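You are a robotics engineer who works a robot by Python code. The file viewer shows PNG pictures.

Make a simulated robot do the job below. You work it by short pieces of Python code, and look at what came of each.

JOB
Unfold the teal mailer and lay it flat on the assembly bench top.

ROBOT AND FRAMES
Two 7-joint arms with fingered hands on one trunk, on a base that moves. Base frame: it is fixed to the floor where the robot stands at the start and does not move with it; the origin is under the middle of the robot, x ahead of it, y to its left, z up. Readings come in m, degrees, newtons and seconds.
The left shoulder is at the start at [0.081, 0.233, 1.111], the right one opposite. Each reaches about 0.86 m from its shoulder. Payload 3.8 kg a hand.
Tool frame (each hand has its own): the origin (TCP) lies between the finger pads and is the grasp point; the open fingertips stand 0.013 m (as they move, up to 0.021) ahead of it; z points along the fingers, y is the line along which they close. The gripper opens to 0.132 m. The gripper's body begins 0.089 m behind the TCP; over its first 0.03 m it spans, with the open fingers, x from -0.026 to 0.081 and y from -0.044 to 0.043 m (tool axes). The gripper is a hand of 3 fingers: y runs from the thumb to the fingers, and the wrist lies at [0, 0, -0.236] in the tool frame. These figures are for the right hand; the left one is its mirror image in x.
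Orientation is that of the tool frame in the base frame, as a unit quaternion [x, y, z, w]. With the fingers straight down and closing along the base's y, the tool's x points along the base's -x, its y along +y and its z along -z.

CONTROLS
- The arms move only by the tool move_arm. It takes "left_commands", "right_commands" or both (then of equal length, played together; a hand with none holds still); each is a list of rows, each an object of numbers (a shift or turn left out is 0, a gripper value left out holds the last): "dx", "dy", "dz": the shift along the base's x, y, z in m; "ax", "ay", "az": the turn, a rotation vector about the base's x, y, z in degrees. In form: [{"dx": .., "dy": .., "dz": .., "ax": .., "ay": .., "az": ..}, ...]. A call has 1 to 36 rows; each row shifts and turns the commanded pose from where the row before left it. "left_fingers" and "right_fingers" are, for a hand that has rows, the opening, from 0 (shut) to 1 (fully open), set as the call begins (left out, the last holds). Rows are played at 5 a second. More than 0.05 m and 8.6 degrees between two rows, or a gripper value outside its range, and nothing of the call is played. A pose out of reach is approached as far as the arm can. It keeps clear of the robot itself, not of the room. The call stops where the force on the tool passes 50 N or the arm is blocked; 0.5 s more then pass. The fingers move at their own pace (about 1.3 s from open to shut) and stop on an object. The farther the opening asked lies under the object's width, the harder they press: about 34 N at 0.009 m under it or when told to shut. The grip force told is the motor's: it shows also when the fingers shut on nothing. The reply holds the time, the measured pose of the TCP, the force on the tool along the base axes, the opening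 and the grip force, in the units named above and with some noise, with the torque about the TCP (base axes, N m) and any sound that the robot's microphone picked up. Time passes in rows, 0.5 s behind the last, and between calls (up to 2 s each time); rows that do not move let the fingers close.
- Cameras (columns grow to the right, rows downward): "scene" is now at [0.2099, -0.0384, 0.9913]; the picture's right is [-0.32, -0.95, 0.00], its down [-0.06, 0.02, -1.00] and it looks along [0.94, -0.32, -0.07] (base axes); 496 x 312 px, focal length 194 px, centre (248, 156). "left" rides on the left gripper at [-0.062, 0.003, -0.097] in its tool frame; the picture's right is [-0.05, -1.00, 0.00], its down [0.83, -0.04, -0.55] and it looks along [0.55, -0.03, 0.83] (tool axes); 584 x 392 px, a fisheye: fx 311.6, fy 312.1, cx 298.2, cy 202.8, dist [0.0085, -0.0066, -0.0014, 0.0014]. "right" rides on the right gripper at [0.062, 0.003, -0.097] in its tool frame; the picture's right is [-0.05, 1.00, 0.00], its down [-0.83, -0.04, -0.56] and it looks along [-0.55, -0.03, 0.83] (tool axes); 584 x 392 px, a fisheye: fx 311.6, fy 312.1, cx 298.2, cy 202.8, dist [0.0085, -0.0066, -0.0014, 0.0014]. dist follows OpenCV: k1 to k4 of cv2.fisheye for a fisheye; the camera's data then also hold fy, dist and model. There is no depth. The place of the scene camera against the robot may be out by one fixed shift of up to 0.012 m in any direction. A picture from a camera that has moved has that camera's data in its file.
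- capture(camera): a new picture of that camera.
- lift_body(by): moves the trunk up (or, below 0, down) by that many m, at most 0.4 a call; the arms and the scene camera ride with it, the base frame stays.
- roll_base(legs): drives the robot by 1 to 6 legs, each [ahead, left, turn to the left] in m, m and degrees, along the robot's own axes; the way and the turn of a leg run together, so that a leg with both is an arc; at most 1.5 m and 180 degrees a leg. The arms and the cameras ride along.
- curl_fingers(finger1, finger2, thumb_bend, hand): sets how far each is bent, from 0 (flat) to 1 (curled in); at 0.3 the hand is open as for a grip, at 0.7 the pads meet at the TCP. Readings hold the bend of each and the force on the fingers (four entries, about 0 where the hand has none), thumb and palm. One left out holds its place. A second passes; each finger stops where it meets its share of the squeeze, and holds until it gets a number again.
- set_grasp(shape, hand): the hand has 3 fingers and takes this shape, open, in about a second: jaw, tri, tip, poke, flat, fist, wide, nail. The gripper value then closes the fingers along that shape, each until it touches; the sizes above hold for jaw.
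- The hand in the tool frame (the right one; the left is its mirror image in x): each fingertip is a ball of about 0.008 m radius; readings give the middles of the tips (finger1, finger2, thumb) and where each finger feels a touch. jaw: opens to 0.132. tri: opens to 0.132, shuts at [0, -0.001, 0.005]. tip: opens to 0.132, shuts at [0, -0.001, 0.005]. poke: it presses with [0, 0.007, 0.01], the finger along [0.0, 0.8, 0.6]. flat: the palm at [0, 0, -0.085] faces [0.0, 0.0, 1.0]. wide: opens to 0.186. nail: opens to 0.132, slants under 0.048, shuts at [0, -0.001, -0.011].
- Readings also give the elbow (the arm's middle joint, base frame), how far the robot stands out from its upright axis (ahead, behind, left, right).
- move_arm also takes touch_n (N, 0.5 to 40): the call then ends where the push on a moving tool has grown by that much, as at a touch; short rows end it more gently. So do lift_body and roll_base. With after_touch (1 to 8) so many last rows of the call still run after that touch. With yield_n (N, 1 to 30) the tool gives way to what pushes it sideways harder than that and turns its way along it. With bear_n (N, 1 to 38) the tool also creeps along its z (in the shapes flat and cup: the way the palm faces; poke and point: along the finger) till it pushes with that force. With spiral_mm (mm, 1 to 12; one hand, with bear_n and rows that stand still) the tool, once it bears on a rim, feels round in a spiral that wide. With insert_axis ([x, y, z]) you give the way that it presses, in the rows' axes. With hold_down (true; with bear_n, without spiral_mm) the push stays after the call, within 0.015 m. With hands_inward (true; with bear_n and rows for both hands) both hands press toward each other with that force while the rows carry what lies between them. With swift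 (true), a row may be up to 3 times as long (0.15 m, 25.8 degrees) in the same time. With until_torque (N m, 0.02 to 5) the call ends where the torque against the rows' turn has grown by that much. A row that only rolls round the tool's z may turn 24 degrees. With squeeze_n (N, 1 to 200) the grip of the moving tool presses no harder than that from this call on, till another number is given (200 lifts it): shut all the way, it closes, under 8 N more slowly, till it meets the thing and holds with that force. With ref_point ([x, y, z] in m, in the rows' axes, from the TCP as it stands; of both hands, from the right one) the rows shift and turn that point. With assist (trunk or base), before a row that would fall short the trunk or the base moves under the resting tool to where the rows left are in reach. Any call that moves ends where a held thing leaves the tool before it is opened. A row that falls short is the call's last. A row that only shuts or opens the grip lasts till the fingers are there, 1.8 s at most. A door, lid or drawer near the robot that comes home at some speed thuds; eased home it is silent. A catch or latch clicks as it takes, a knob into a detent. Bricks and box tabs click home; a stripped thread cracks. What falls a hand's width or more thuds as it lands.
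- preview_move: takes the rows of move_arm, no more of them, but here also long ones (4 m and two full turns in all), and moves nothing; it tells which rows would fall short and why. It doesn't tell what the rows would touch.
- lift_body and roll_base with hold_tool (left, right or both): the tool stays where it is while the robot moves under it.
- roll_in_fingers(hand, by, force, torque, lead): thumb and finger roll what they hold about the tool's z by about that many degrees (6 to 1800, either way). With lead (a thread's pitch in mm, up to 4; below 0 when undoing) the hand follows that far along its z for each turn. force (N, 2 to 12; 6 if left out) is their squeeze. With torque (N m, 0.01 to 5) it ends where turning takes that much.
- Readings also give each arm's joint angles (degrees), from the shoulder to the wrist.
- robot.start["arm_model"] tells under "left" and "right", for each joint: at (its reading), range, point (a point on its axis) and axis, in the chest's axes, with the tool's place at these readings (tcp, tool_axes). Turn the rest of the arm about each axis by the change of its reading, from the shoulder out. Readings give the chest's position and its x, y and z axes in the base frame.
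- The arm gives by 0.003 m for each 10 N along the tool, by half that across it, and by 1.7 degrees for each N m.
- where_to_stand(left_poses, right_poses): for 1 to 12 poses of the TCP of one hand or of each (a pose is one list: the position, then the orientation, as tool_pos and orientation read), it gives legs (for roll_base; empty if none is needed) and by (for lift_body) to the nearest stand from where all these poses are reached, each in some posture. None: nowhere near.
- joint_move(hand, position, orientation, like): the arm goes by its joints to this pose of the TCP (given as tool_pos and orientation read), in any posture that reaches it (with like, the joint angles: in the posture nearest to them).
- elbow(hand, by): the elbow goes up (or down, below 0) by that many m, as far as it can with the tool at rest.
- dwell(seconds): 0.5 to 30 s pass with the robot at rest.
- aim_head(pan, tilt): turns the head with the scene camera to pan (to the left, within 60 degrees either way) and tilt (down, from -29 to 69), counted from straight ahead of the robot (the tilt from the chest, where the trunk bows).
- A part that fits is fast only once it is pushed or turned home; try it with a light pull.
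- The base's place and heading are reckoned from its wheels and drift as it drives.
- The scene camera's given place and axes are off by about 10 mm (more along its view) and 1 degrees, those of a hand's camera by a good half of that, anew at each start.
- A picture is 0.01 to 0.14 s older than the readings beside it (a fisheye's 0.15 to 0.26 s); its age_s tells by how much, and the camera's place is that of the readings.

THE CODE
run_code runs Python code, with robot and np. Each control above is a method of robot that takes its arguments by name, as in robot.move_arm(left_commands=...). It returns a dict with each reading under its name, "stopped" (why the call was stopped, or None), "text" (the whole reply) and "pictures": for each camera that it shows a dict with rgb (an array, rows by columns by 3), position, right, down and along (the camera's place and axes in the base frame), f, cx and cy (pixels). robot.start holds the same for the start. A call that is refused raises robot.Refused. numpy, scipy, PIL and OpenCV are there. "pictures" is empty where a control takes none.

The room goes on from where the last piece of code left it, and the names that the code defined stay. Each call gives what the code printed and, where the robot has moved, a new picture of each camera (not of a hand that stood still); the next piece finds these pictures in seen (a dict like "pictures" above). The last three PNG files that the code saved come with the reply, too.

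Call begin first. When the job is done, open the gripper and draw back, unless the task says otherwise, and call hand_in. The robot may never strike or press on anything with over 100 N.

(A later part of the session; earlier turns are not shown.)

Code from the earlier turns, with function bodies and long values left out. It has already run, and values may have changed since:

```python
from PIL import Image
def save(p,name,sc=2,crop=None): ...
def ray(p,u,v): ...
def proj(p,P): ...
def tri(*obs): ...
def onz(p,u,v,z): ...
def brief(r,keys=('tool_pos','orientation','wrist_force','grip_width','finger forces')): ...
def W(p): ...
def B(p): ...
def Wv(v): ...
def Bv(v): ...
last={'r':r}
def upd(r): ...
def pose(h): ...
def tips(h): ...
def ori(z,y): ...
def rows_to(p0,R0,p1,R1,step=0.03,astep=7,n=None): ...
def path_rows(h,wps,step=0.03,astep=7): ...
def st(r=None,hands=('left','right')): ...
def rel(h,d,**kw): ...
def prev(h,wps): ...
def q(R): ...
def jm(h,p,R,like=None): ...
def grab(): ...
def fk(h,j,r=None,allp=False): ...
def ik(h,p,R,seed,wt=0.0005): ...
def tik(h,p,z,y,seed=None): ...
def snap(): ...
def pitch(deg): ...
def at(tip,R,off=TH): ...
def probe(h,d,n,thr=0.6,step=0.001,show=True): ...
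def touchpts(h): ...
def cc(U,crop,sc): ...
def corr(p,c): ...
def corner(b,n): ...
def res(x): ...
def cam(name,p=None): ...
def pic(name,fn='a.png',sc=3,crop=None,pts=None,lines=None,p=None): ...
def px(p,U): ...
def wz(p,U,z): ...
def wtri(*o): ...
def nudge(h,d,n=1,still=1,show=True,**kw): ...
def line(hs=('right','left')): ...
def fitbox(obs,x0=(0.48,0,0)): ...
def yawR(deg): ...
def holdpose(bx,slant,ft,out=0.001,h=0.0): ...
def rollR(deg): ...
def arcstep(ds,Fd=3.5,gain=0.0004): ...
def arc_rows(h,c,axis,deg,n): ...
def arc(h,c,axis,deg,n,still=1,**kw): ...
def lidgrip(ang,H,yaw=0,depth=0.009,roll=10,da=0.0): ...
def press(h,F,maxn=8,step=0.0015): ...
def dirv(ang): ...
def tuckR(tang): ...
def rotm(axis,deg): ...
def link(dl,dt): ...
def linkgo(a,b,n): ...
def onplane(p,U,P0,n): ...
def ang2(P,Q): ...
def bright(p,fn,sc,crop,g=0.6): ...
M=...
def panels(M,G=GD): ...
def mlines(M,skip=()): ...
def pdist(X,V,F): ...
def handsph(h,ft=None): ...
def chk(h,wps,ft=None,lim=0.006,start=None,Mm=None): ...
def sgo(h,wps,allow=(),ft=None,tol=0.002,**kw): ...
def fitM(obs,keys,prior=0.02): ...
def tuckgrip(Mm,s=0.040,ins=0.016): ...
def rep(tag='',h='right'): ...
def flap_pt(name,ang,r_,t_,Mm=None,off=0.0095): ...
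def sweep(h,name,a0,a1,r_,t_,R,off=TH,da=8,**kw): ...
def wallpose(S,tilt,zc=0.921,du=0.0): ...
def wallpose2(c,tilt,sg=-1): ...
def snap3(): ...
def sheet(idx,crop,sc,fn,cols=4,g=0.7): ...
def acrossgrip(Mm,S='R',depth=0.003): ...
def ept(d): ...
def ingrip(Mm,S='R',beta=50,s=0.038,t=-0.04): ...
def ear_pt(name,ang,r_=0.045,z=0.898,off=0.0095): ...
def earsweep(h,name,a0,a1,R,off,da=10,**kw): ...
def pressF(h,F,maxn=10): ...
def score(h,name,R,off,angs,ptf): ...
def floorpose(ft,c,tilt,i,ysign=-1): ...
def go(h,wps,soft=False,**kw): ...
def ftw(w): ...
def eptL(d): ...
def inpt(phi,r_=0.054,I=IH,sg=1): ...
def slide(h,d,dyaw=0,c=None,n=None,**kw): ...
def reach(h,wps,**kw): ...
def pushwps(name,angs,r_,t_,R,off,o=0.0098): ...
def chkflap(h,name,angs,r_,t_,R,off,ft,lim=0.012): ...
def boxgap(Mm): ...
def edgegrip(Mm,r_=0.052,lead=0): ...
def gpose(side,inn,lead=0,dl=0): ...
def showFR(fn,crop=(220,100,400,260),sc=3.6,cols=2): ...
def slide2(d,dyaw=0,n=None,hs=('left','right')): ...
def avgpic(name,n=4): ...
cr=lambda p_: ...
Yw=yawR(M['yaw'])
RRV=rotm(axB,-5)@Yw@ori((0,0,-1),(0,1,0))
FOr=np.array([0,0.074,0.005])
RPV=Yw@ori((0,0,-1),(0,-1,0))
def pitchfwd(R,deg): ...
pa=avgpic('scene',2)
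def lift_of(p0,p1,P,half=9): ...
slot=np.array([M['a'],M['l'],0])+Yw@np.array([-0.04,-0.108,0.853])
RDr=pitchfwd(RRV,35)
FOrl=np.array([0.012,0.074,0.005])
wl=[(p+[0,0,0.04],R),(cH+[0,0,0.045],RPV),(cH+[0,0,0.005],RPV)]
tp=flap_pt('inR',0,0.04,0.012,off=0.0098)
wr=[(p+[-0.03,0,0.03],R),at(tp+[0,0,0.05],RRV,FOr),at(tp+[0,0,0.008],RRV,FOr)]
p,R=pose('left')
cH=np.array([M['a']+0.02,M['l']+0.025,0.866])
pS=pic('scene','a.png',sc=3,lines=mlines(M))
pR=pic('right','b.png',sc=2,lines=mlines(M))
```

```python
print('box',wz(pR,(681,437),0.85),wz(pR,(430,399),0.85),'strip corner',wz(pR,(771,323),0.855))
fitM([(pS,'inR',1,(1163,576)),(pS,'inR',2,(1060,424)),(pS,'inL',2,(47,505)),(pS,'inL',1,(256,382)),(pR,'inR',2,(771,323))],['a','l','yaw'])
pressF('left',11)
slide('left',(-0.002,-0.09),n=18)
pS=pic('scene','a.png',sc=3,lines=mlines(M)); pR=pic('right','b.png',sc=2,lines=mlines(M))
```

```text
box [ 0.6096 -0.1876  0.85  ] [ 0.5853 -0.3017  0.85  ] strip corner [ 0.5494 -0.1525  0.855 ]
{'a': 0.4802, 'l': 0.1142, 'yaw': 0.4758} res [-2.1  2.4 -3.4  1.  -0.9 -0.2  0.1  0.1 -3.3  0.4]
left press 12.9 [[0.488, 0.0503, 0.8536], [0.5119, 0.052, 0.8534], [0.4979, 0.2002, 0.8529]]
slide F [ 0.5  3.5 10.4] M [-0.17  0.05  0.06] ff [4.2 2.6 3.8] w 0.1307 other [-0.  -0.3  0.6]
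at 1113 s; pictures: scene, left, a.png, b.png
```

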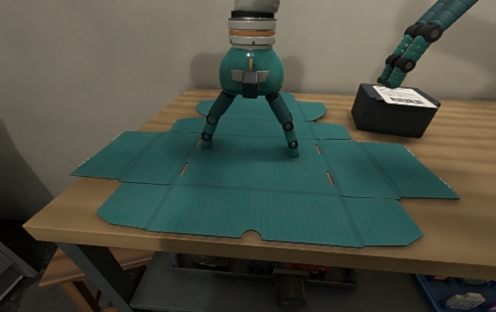

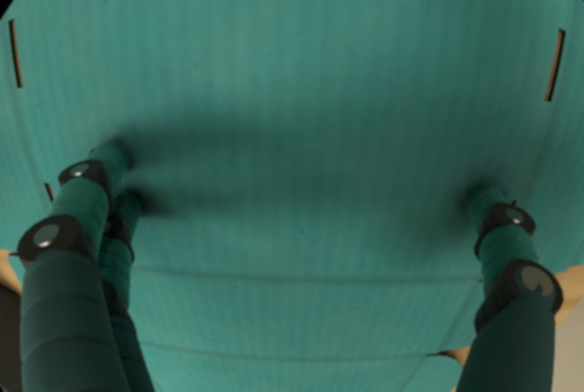

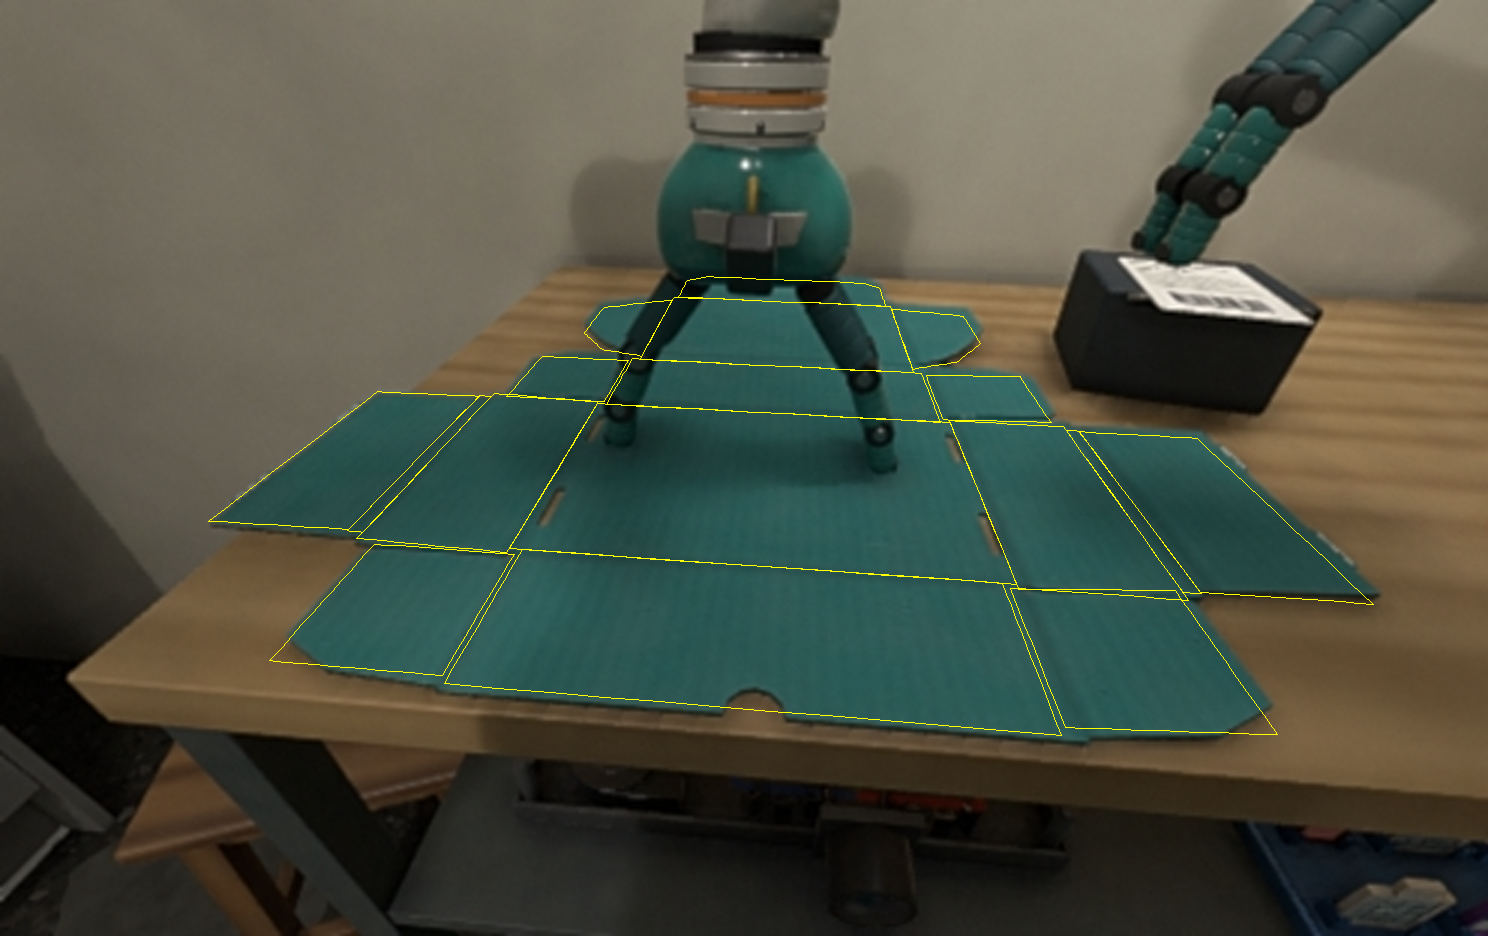

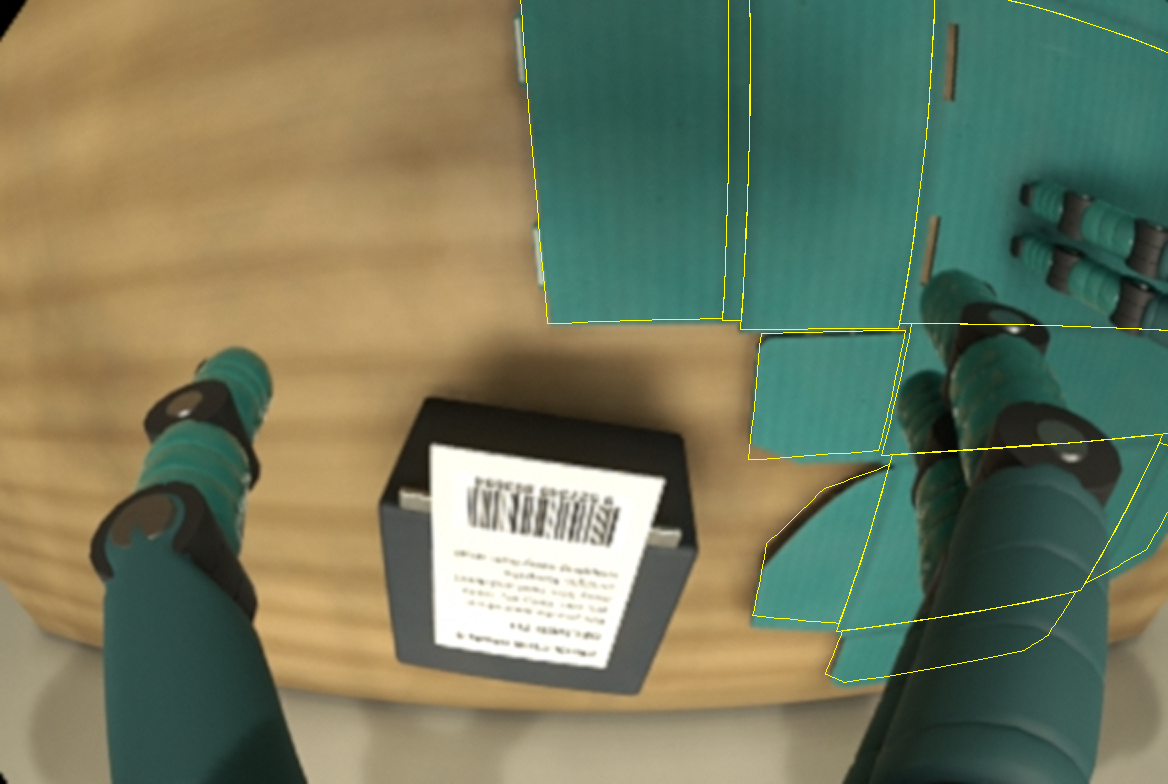

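```python
print('ear tip',wz(pR,(755,447),0.855),wz(pR,(762,336),0.855),wz(pR,(798,463),0.855),'box',wz(pR,(681,437),0.85))
print('front edge blank',wz(pS,(440,691),0.851),wz(pS,(1088,745),0.851),'bench',wz(pS,(440,706),0.85),wz(pS,(1088,759),0.85),wz(pS,(68,677),0.85))
print('left tip',wz(pS,(209,524),0.852),wz(pS,(376,392),0.853),'bench',wz(pS,(238,533),0.85),wz(pS,(412,389),0.85))
pressF('left',11)
slide('left',(-0.003,-0.022),n=6)
pS=pic('scene','a.png',sc=3); pR=pic('right','b.png',sc=2)
```

```text
ear tip [ 0.613  -0.1533  0.855 ] [ 0.5554 -0.1559  0.855 ] [ 0.6236 -0.1307  0.855 ] box [ 0.6097 -0.1877  0.85  ]
front edge blank [0.33   0.1337 0.851 ] [ 0.3324 -0.0957  0.851 ] bench [0.3248 0.1312 0.85  ] [ 0.3279 -0.0944  0.85  ] [0.3223 0.2736 0.85  ]
left tip [0.4061 0.2923 0.852 ] [0.545 0.295 0.853] bench [0.4035 0.276  0.85  ] [0.5576 0.2776 0.85  ]
left press 11.3 [[0.4872, -0.0401, 0.8526], [0.5098, -0.0392, 0.8525], [0.4967, 0.1098, 0.8525]]
slide F [ 1.1  6.4 13.4] M [-0.15  0.04  0.07] ff [4.9 3.6 5.8] w 0.1312 other [ 0.   0.  -0.5]
at 1118 s; pictures: scene, left, a.png, b.png
```

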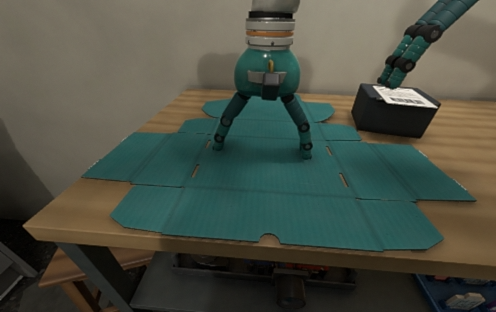

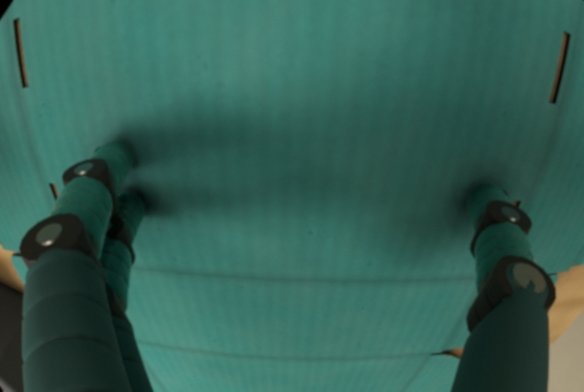

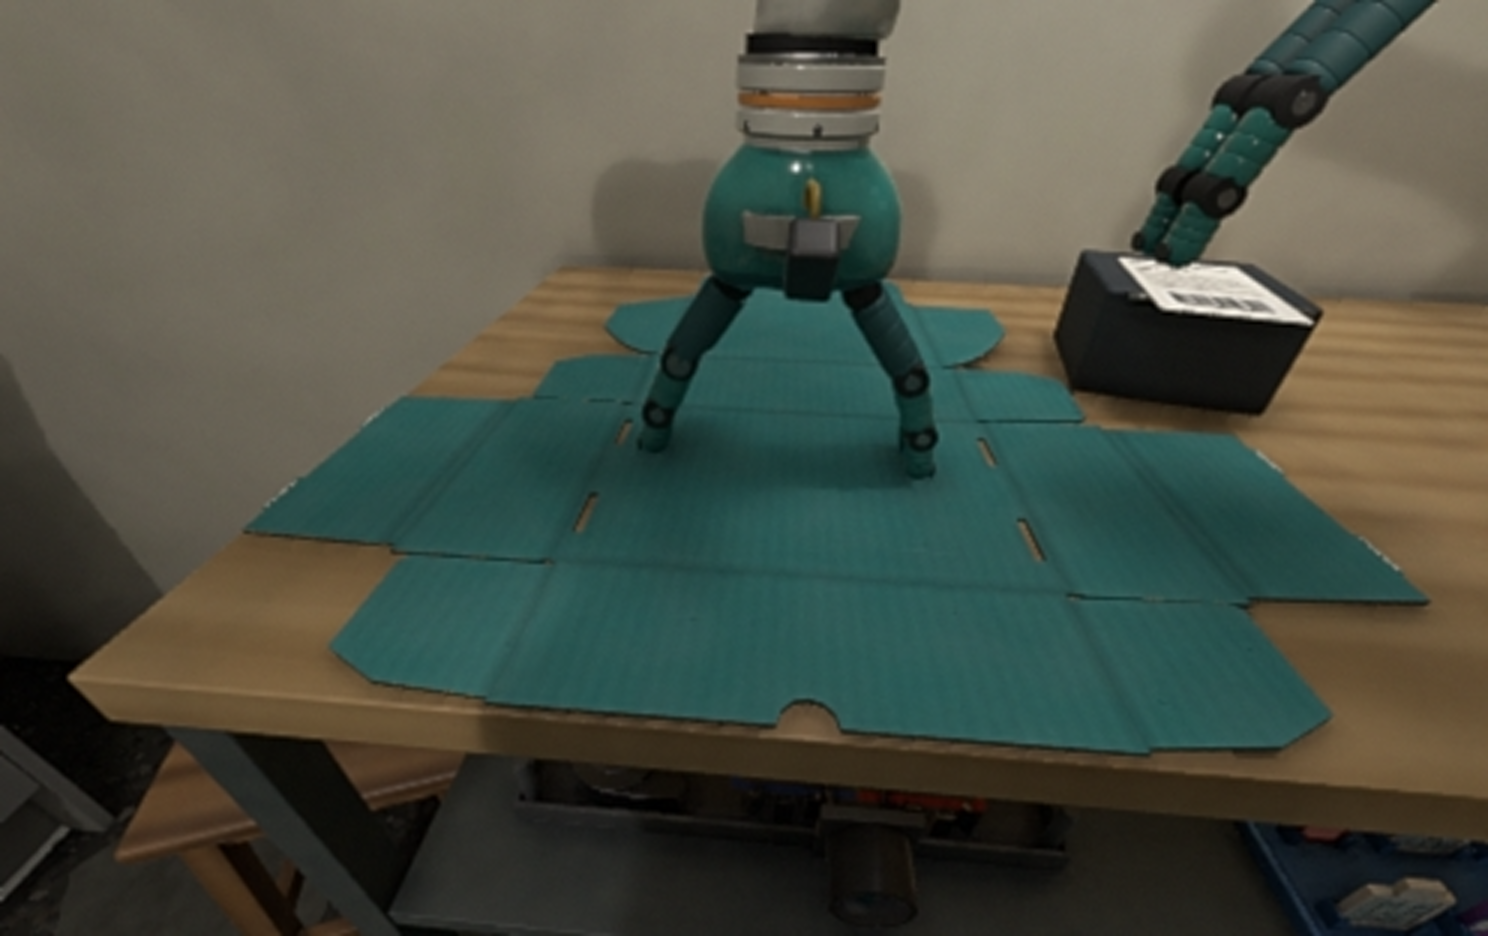

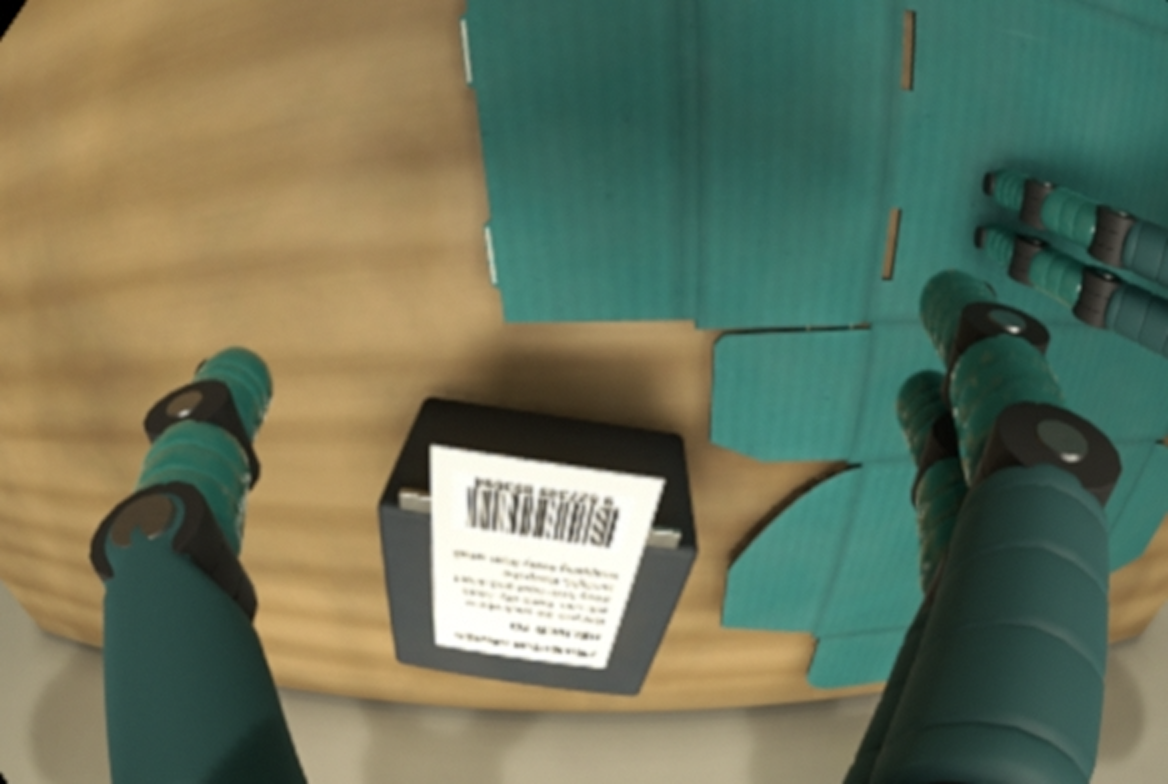

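```python
slide('left',(0.002,-0.0065),n=3)
p,R=pose('left')
go('left',[(p+[0,0,0.012],R)],quiet=True,step=0.004); go('left',[(p+[0,0,0.10],R),((0.47,0.262,0.985),RPV)],quiet=True)
pS=pic('scene','a.png',sc=3); pR=pic('right','b.png',sc=2); pL=pic('left','c.png',sc=2)
```

```text
slide F [-0.5  5.7 15. ] M [-0.03 -0.02  0.  ] ff [3.2 4.7 6.3] w 0.1316 other [-0.4  0.4 -0.6]
at 1125 s; pictures: scene, left, a.png, b.png, c.png
```

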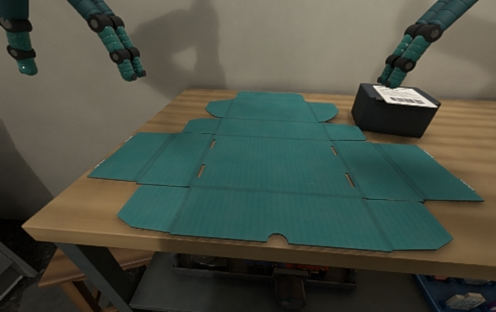

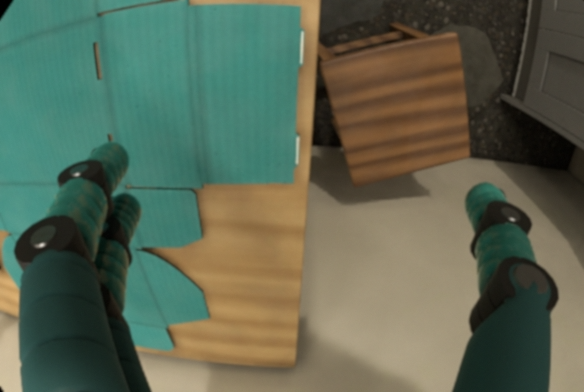

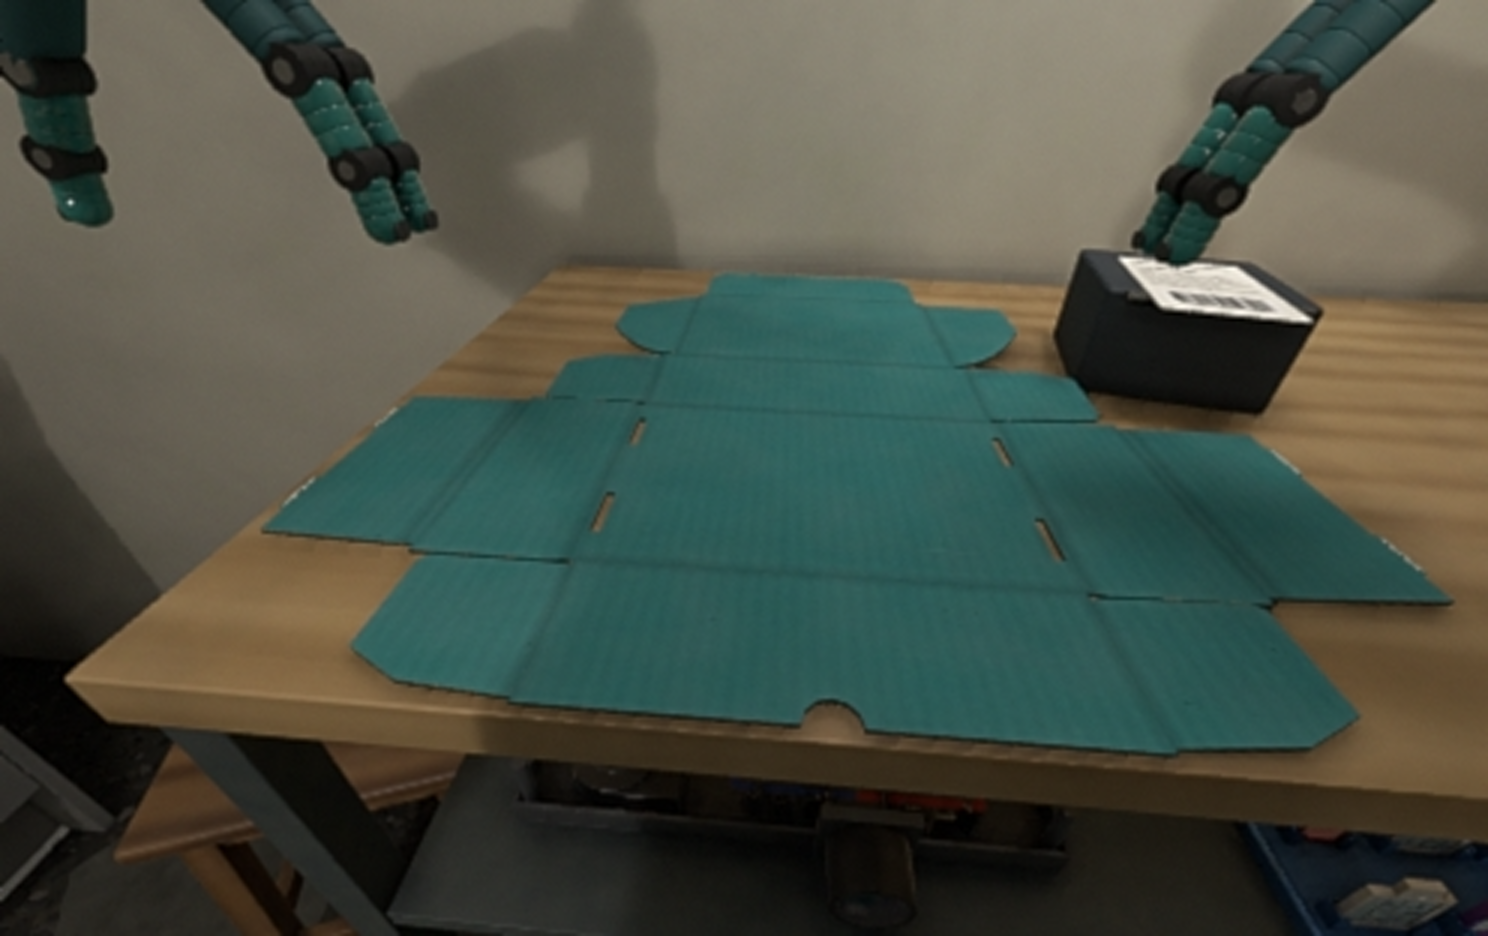

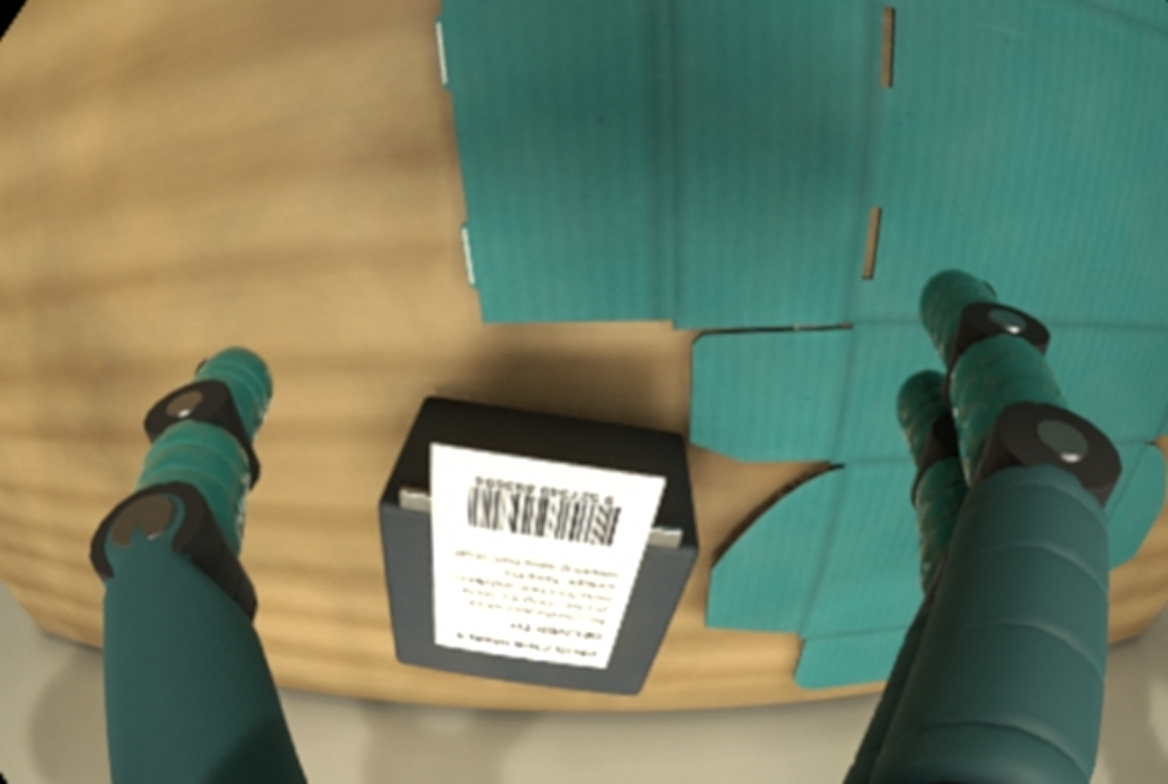

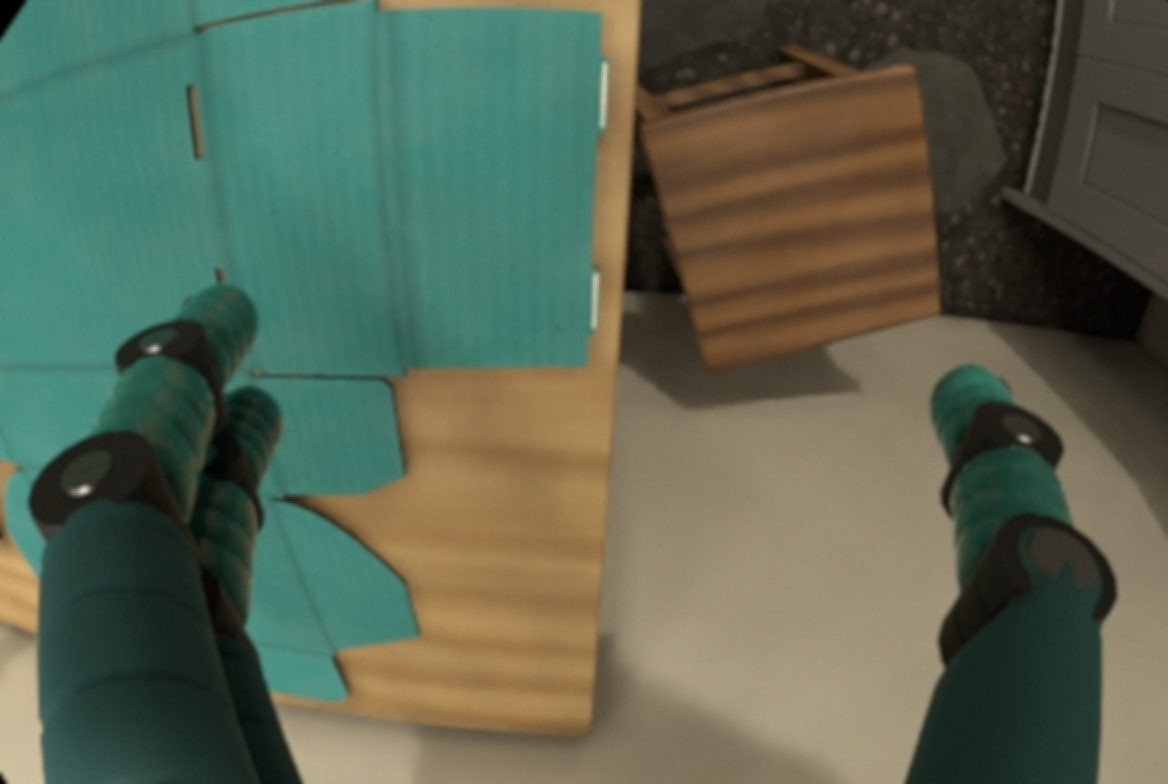

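```python
Rlow=rotm(np.array([1.,0,0]),-78)@ori((0,0,-1),(0,-1,0))
wps=[((0.42,0.37,0.985),rotm(np.array([1.,0,0]),-30)@ori((0,0,-1),(0,-1,0))),((0.40,0.345,0.93),Rlow),((0.40,0.335,0.856),Rlow)]
reach('left',wps)
go('left',wps,quiet=True,maxturn=60,touch_n=3)
go('right',[((0.42,-0.30,1.05),None)],quiet=True)
for i in range(4): upd(robot.dwell(seconds=30))
pL=avgpic('left',3); print(W(pL['position']))
im=np.rot90(pL['rgb'],1); save(np.ascontiguousarray(im),'a.png',2.2)
```

```text
[0.3419 0.4202 0.8782]
at 1257 s; pictures: scene, right, left, a.png
```

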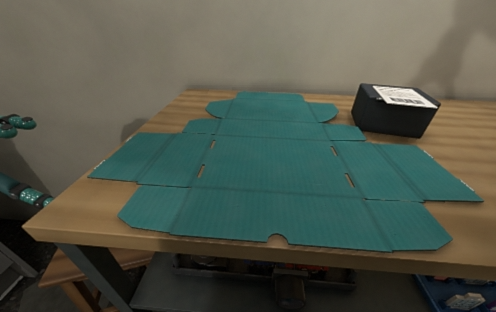

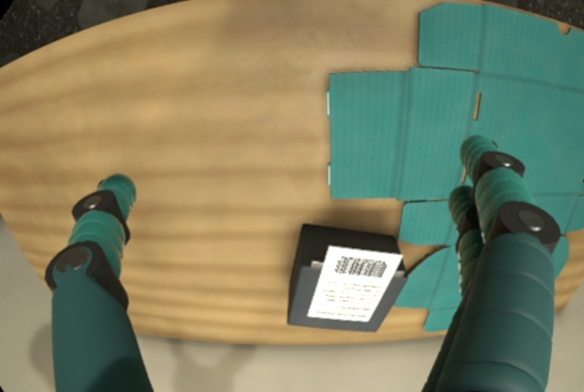

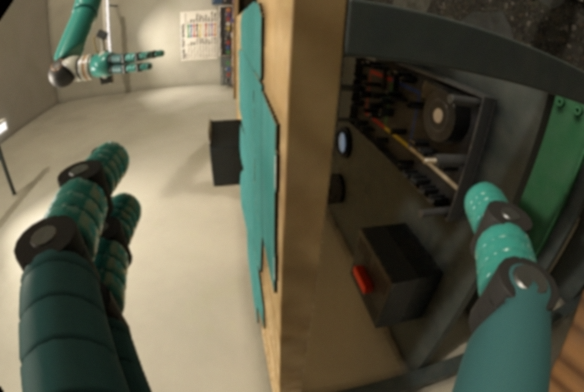

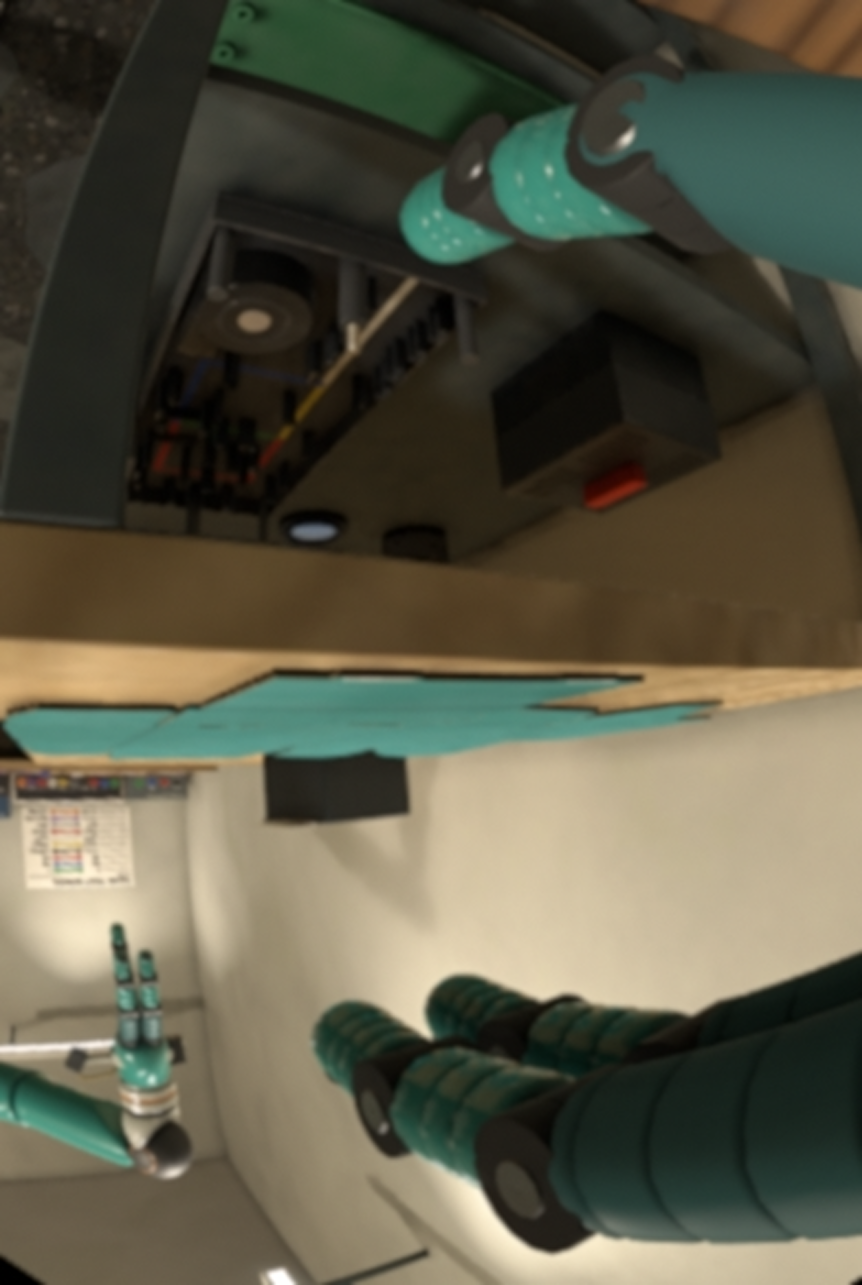

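```python
p,R=pose('left'); reach('left',[(p+[0,0,-0.02],R)]); go('left',[(p+[0,0,-0.02],R)],quiet=True,touch_n=3); upd(robot.dwell(seconds=1))
pL=avgpic('left',3); print(W(pL['position']))
M.update(a=0.478,l=-0.007,yaw=0.5)
L_=[]
for z in (0.85,0.86,0.87): L_.append((np.array([0.40,-0.276,z]),np.array([0.55,-0.276,z]))); L_.append((np.array([0.66,-0.17,z]),np.array([0.75,-0.17,z])))
pic('left','t.png',sc=4,crop=(215,0,305,392),p=pL,lines=L_); a_=np.rot90(np.array(Image.open('t.png')),-1)
pic('left','t.png',sc=4,crop=(215,0,305,392),p=pL); b_=np.rot90(np.array(Image.open('t.png')),-1)
import os; os.remove('t.png'); save(np.ascontiguousarray(np.vstack([b_,a_])),'a.png',1)
```

```text
[0.3425 0.4191 0.8603]
at 1259 s; pictures: scene, left, a.png
```

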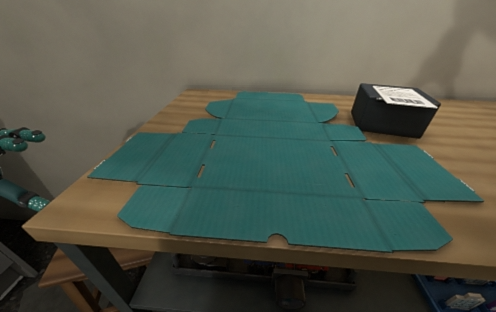

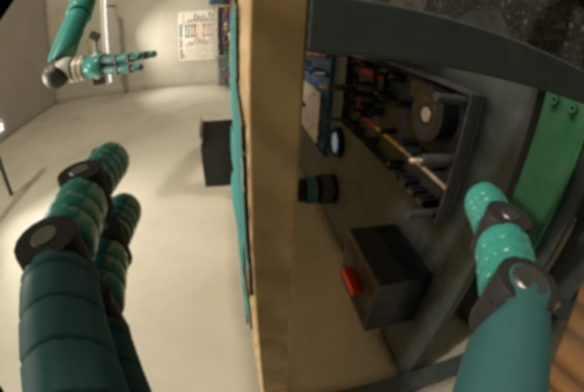

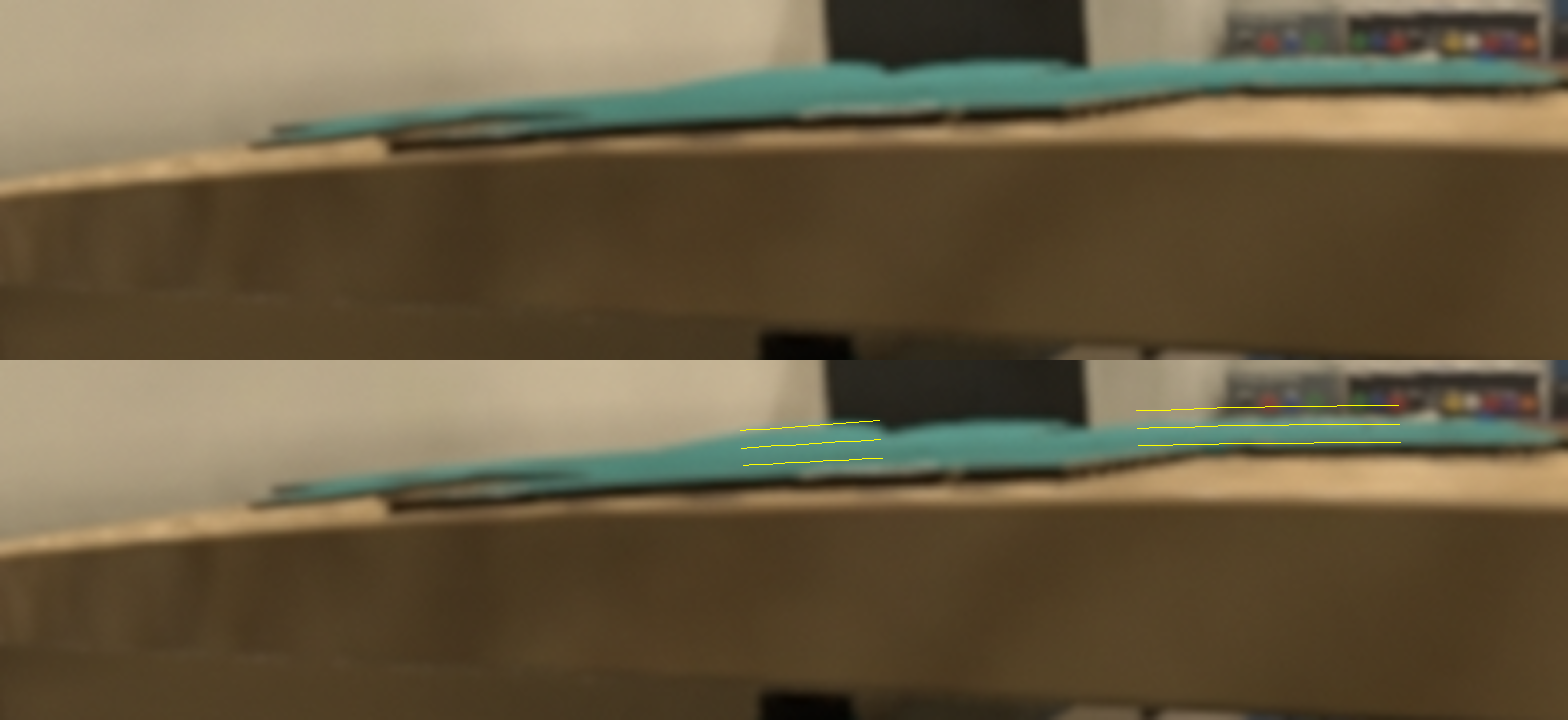

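```python
p,R=pose('left'); Rn=rotm(np.array([1.,0,0]),-30)@ori((0,0,-1),(0,-1,0))
wps=[(p+[0,0.01,0.10],R),((0.40,0.36,1.0),R),((0.34,0.38,1.06),Rn)]
reach('left',wps); go('left',wps,quiet=True,maxturn=60)
wr=[((0.33,-0.38,1.06),rotm(np.array([1.,0,0]),25)@ori((0,0,-1),(0,1,0)))]
reach('right',wr); go('right',wr,quiet=True)
upd(robot.aim_head(pan=0,tilt=35)); upd(robot.dwell(seconds=5)); st()
pS=pic('scene','a.png',sc=3)
```

```text
stopped: None t 1269.2
  left p [0.3413 0.3793 1.0605] z [ 0.   -0.5  -0.86] y [ 0.   -0.86  0.5 ] F [ 0.5  0.2 -1.1] w 0.131 ff [0.0, 0.0, 0.0, 0.1, 0.0, 0.0]
  right p [ 0.3302 -0.3819  1.061 ] z [ 0.    0.42 -0.91] y [0.   0.91 0.42] F [ 0.6 -0.7 -0.2] w 0.1312 ff [0.0, 0.0, 0.1, 0.0, 0.0, 0.0]
at 1269 s; pictures: scene, right, left, a.png
```

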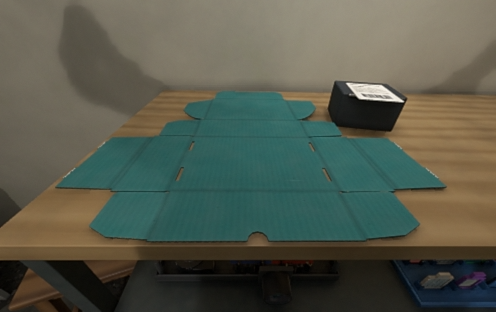

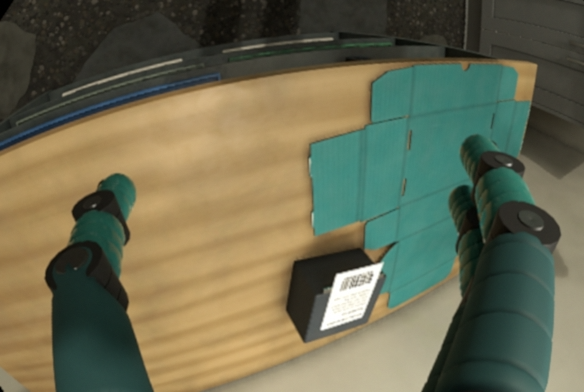

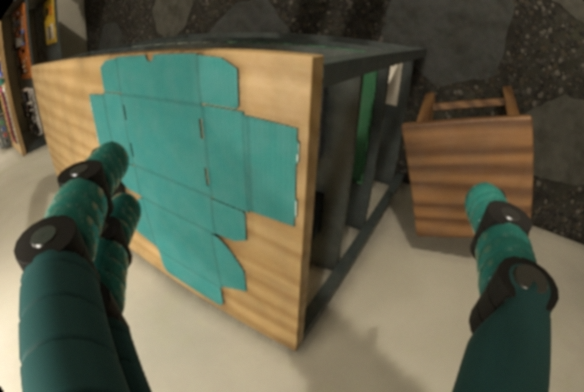

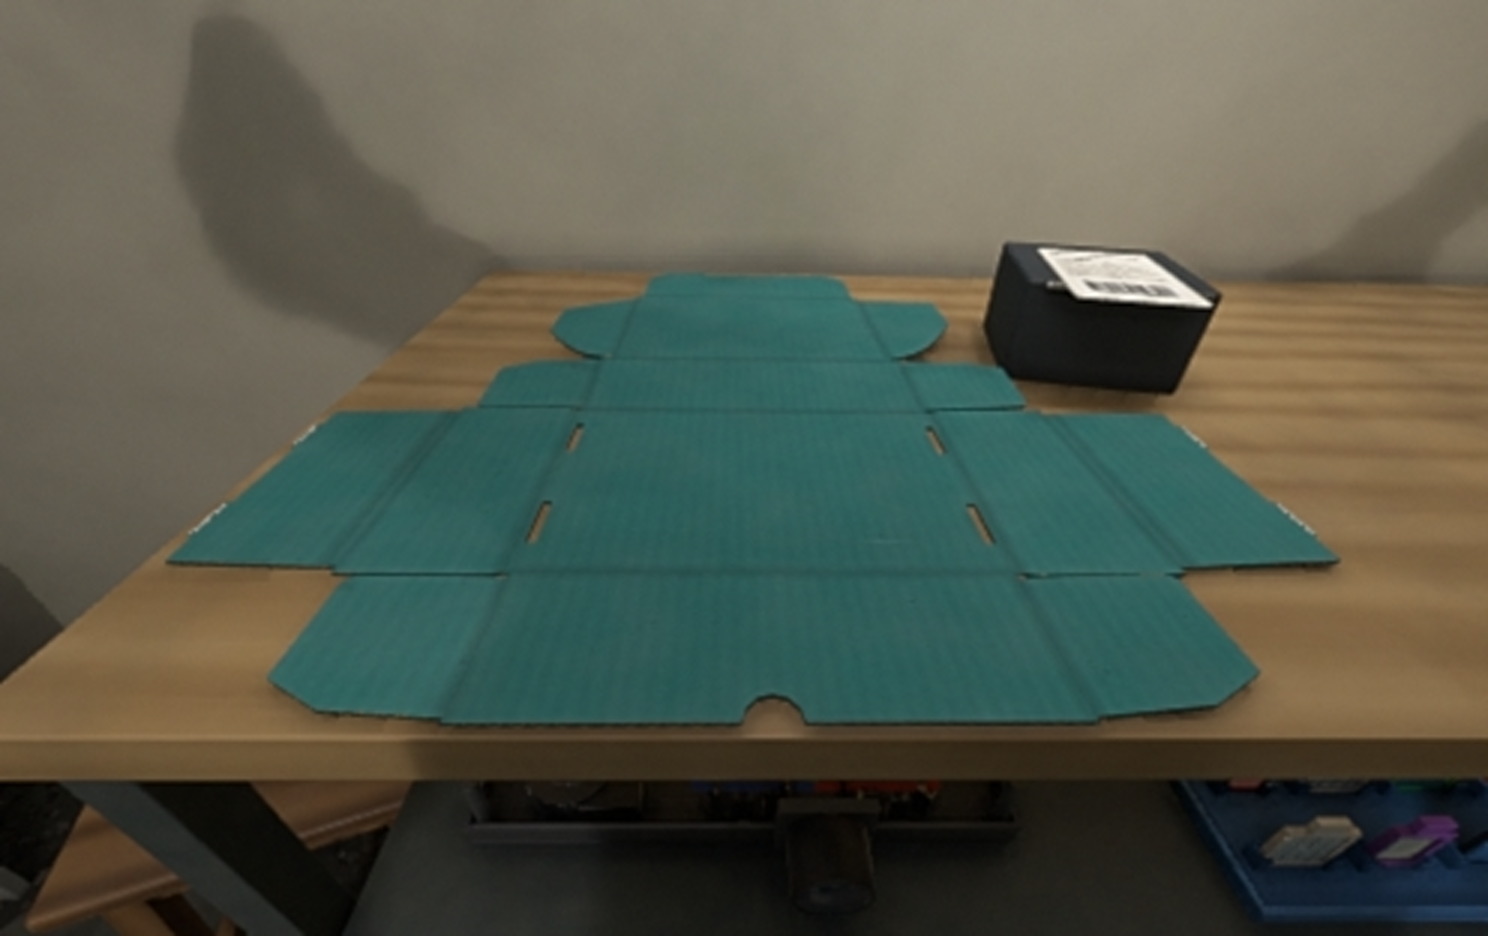

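```python
from PIL import Image
r = robot.capture(camera="scene")
p = r["pictures"]["scene"]
im = Image.fromarray(np.asarray(p["rgb"]).astype("uint8"))
im.resize((im.width*3, im.height*3), Image.LANCZOS).save("final_check.png")
print(r["text"][:1500])
```

```text
taken
at 1269 s; pictures: final_check.png
```

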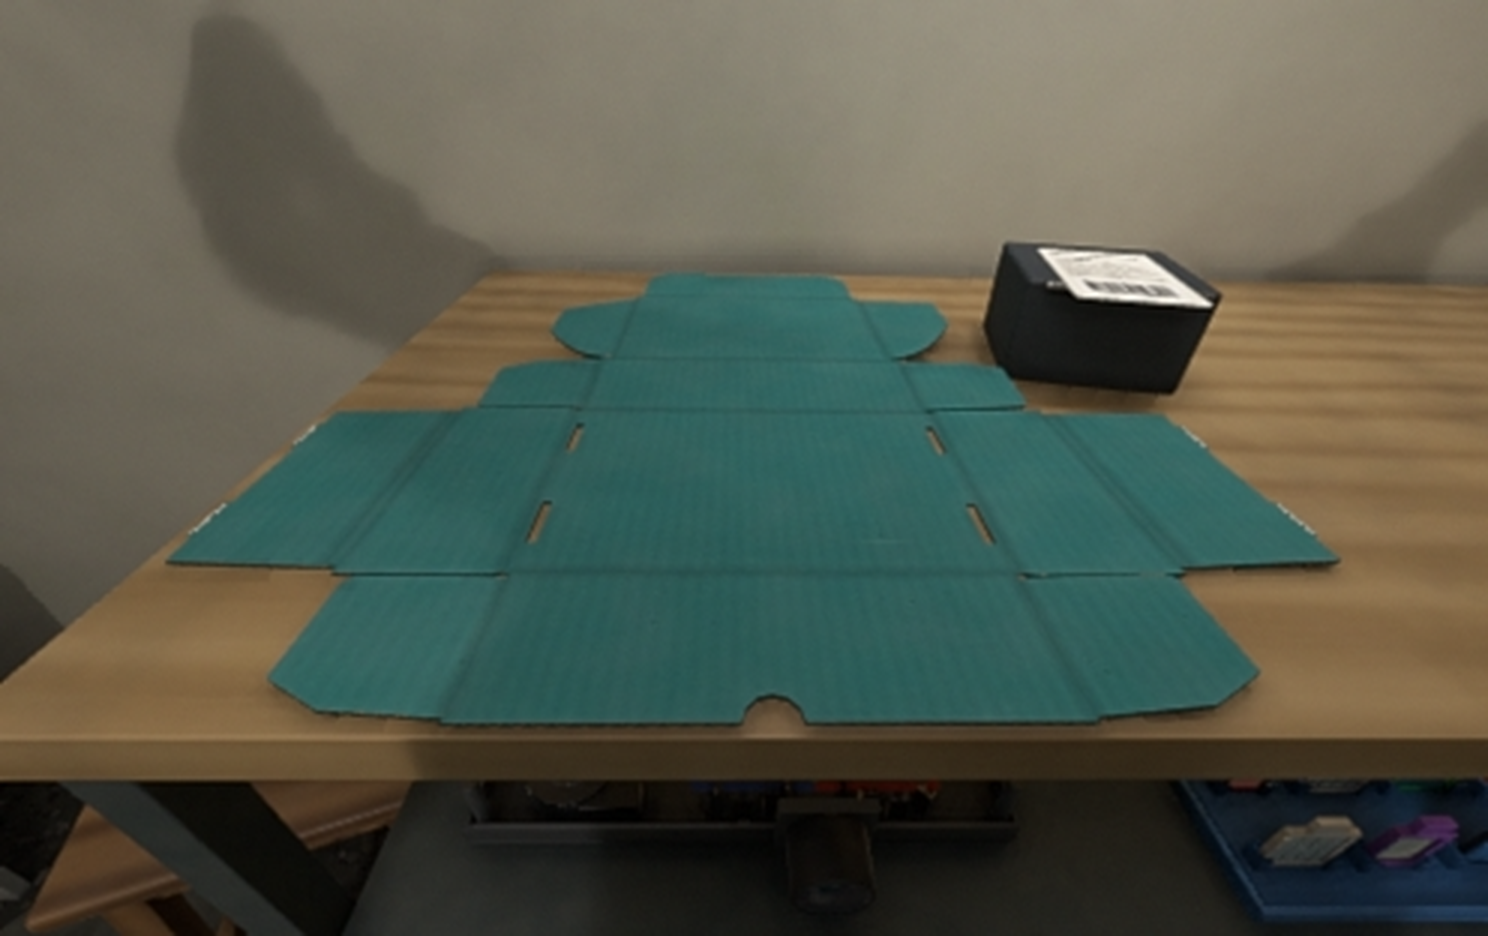

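Request:
hand_in()

```text
Handed in.
```

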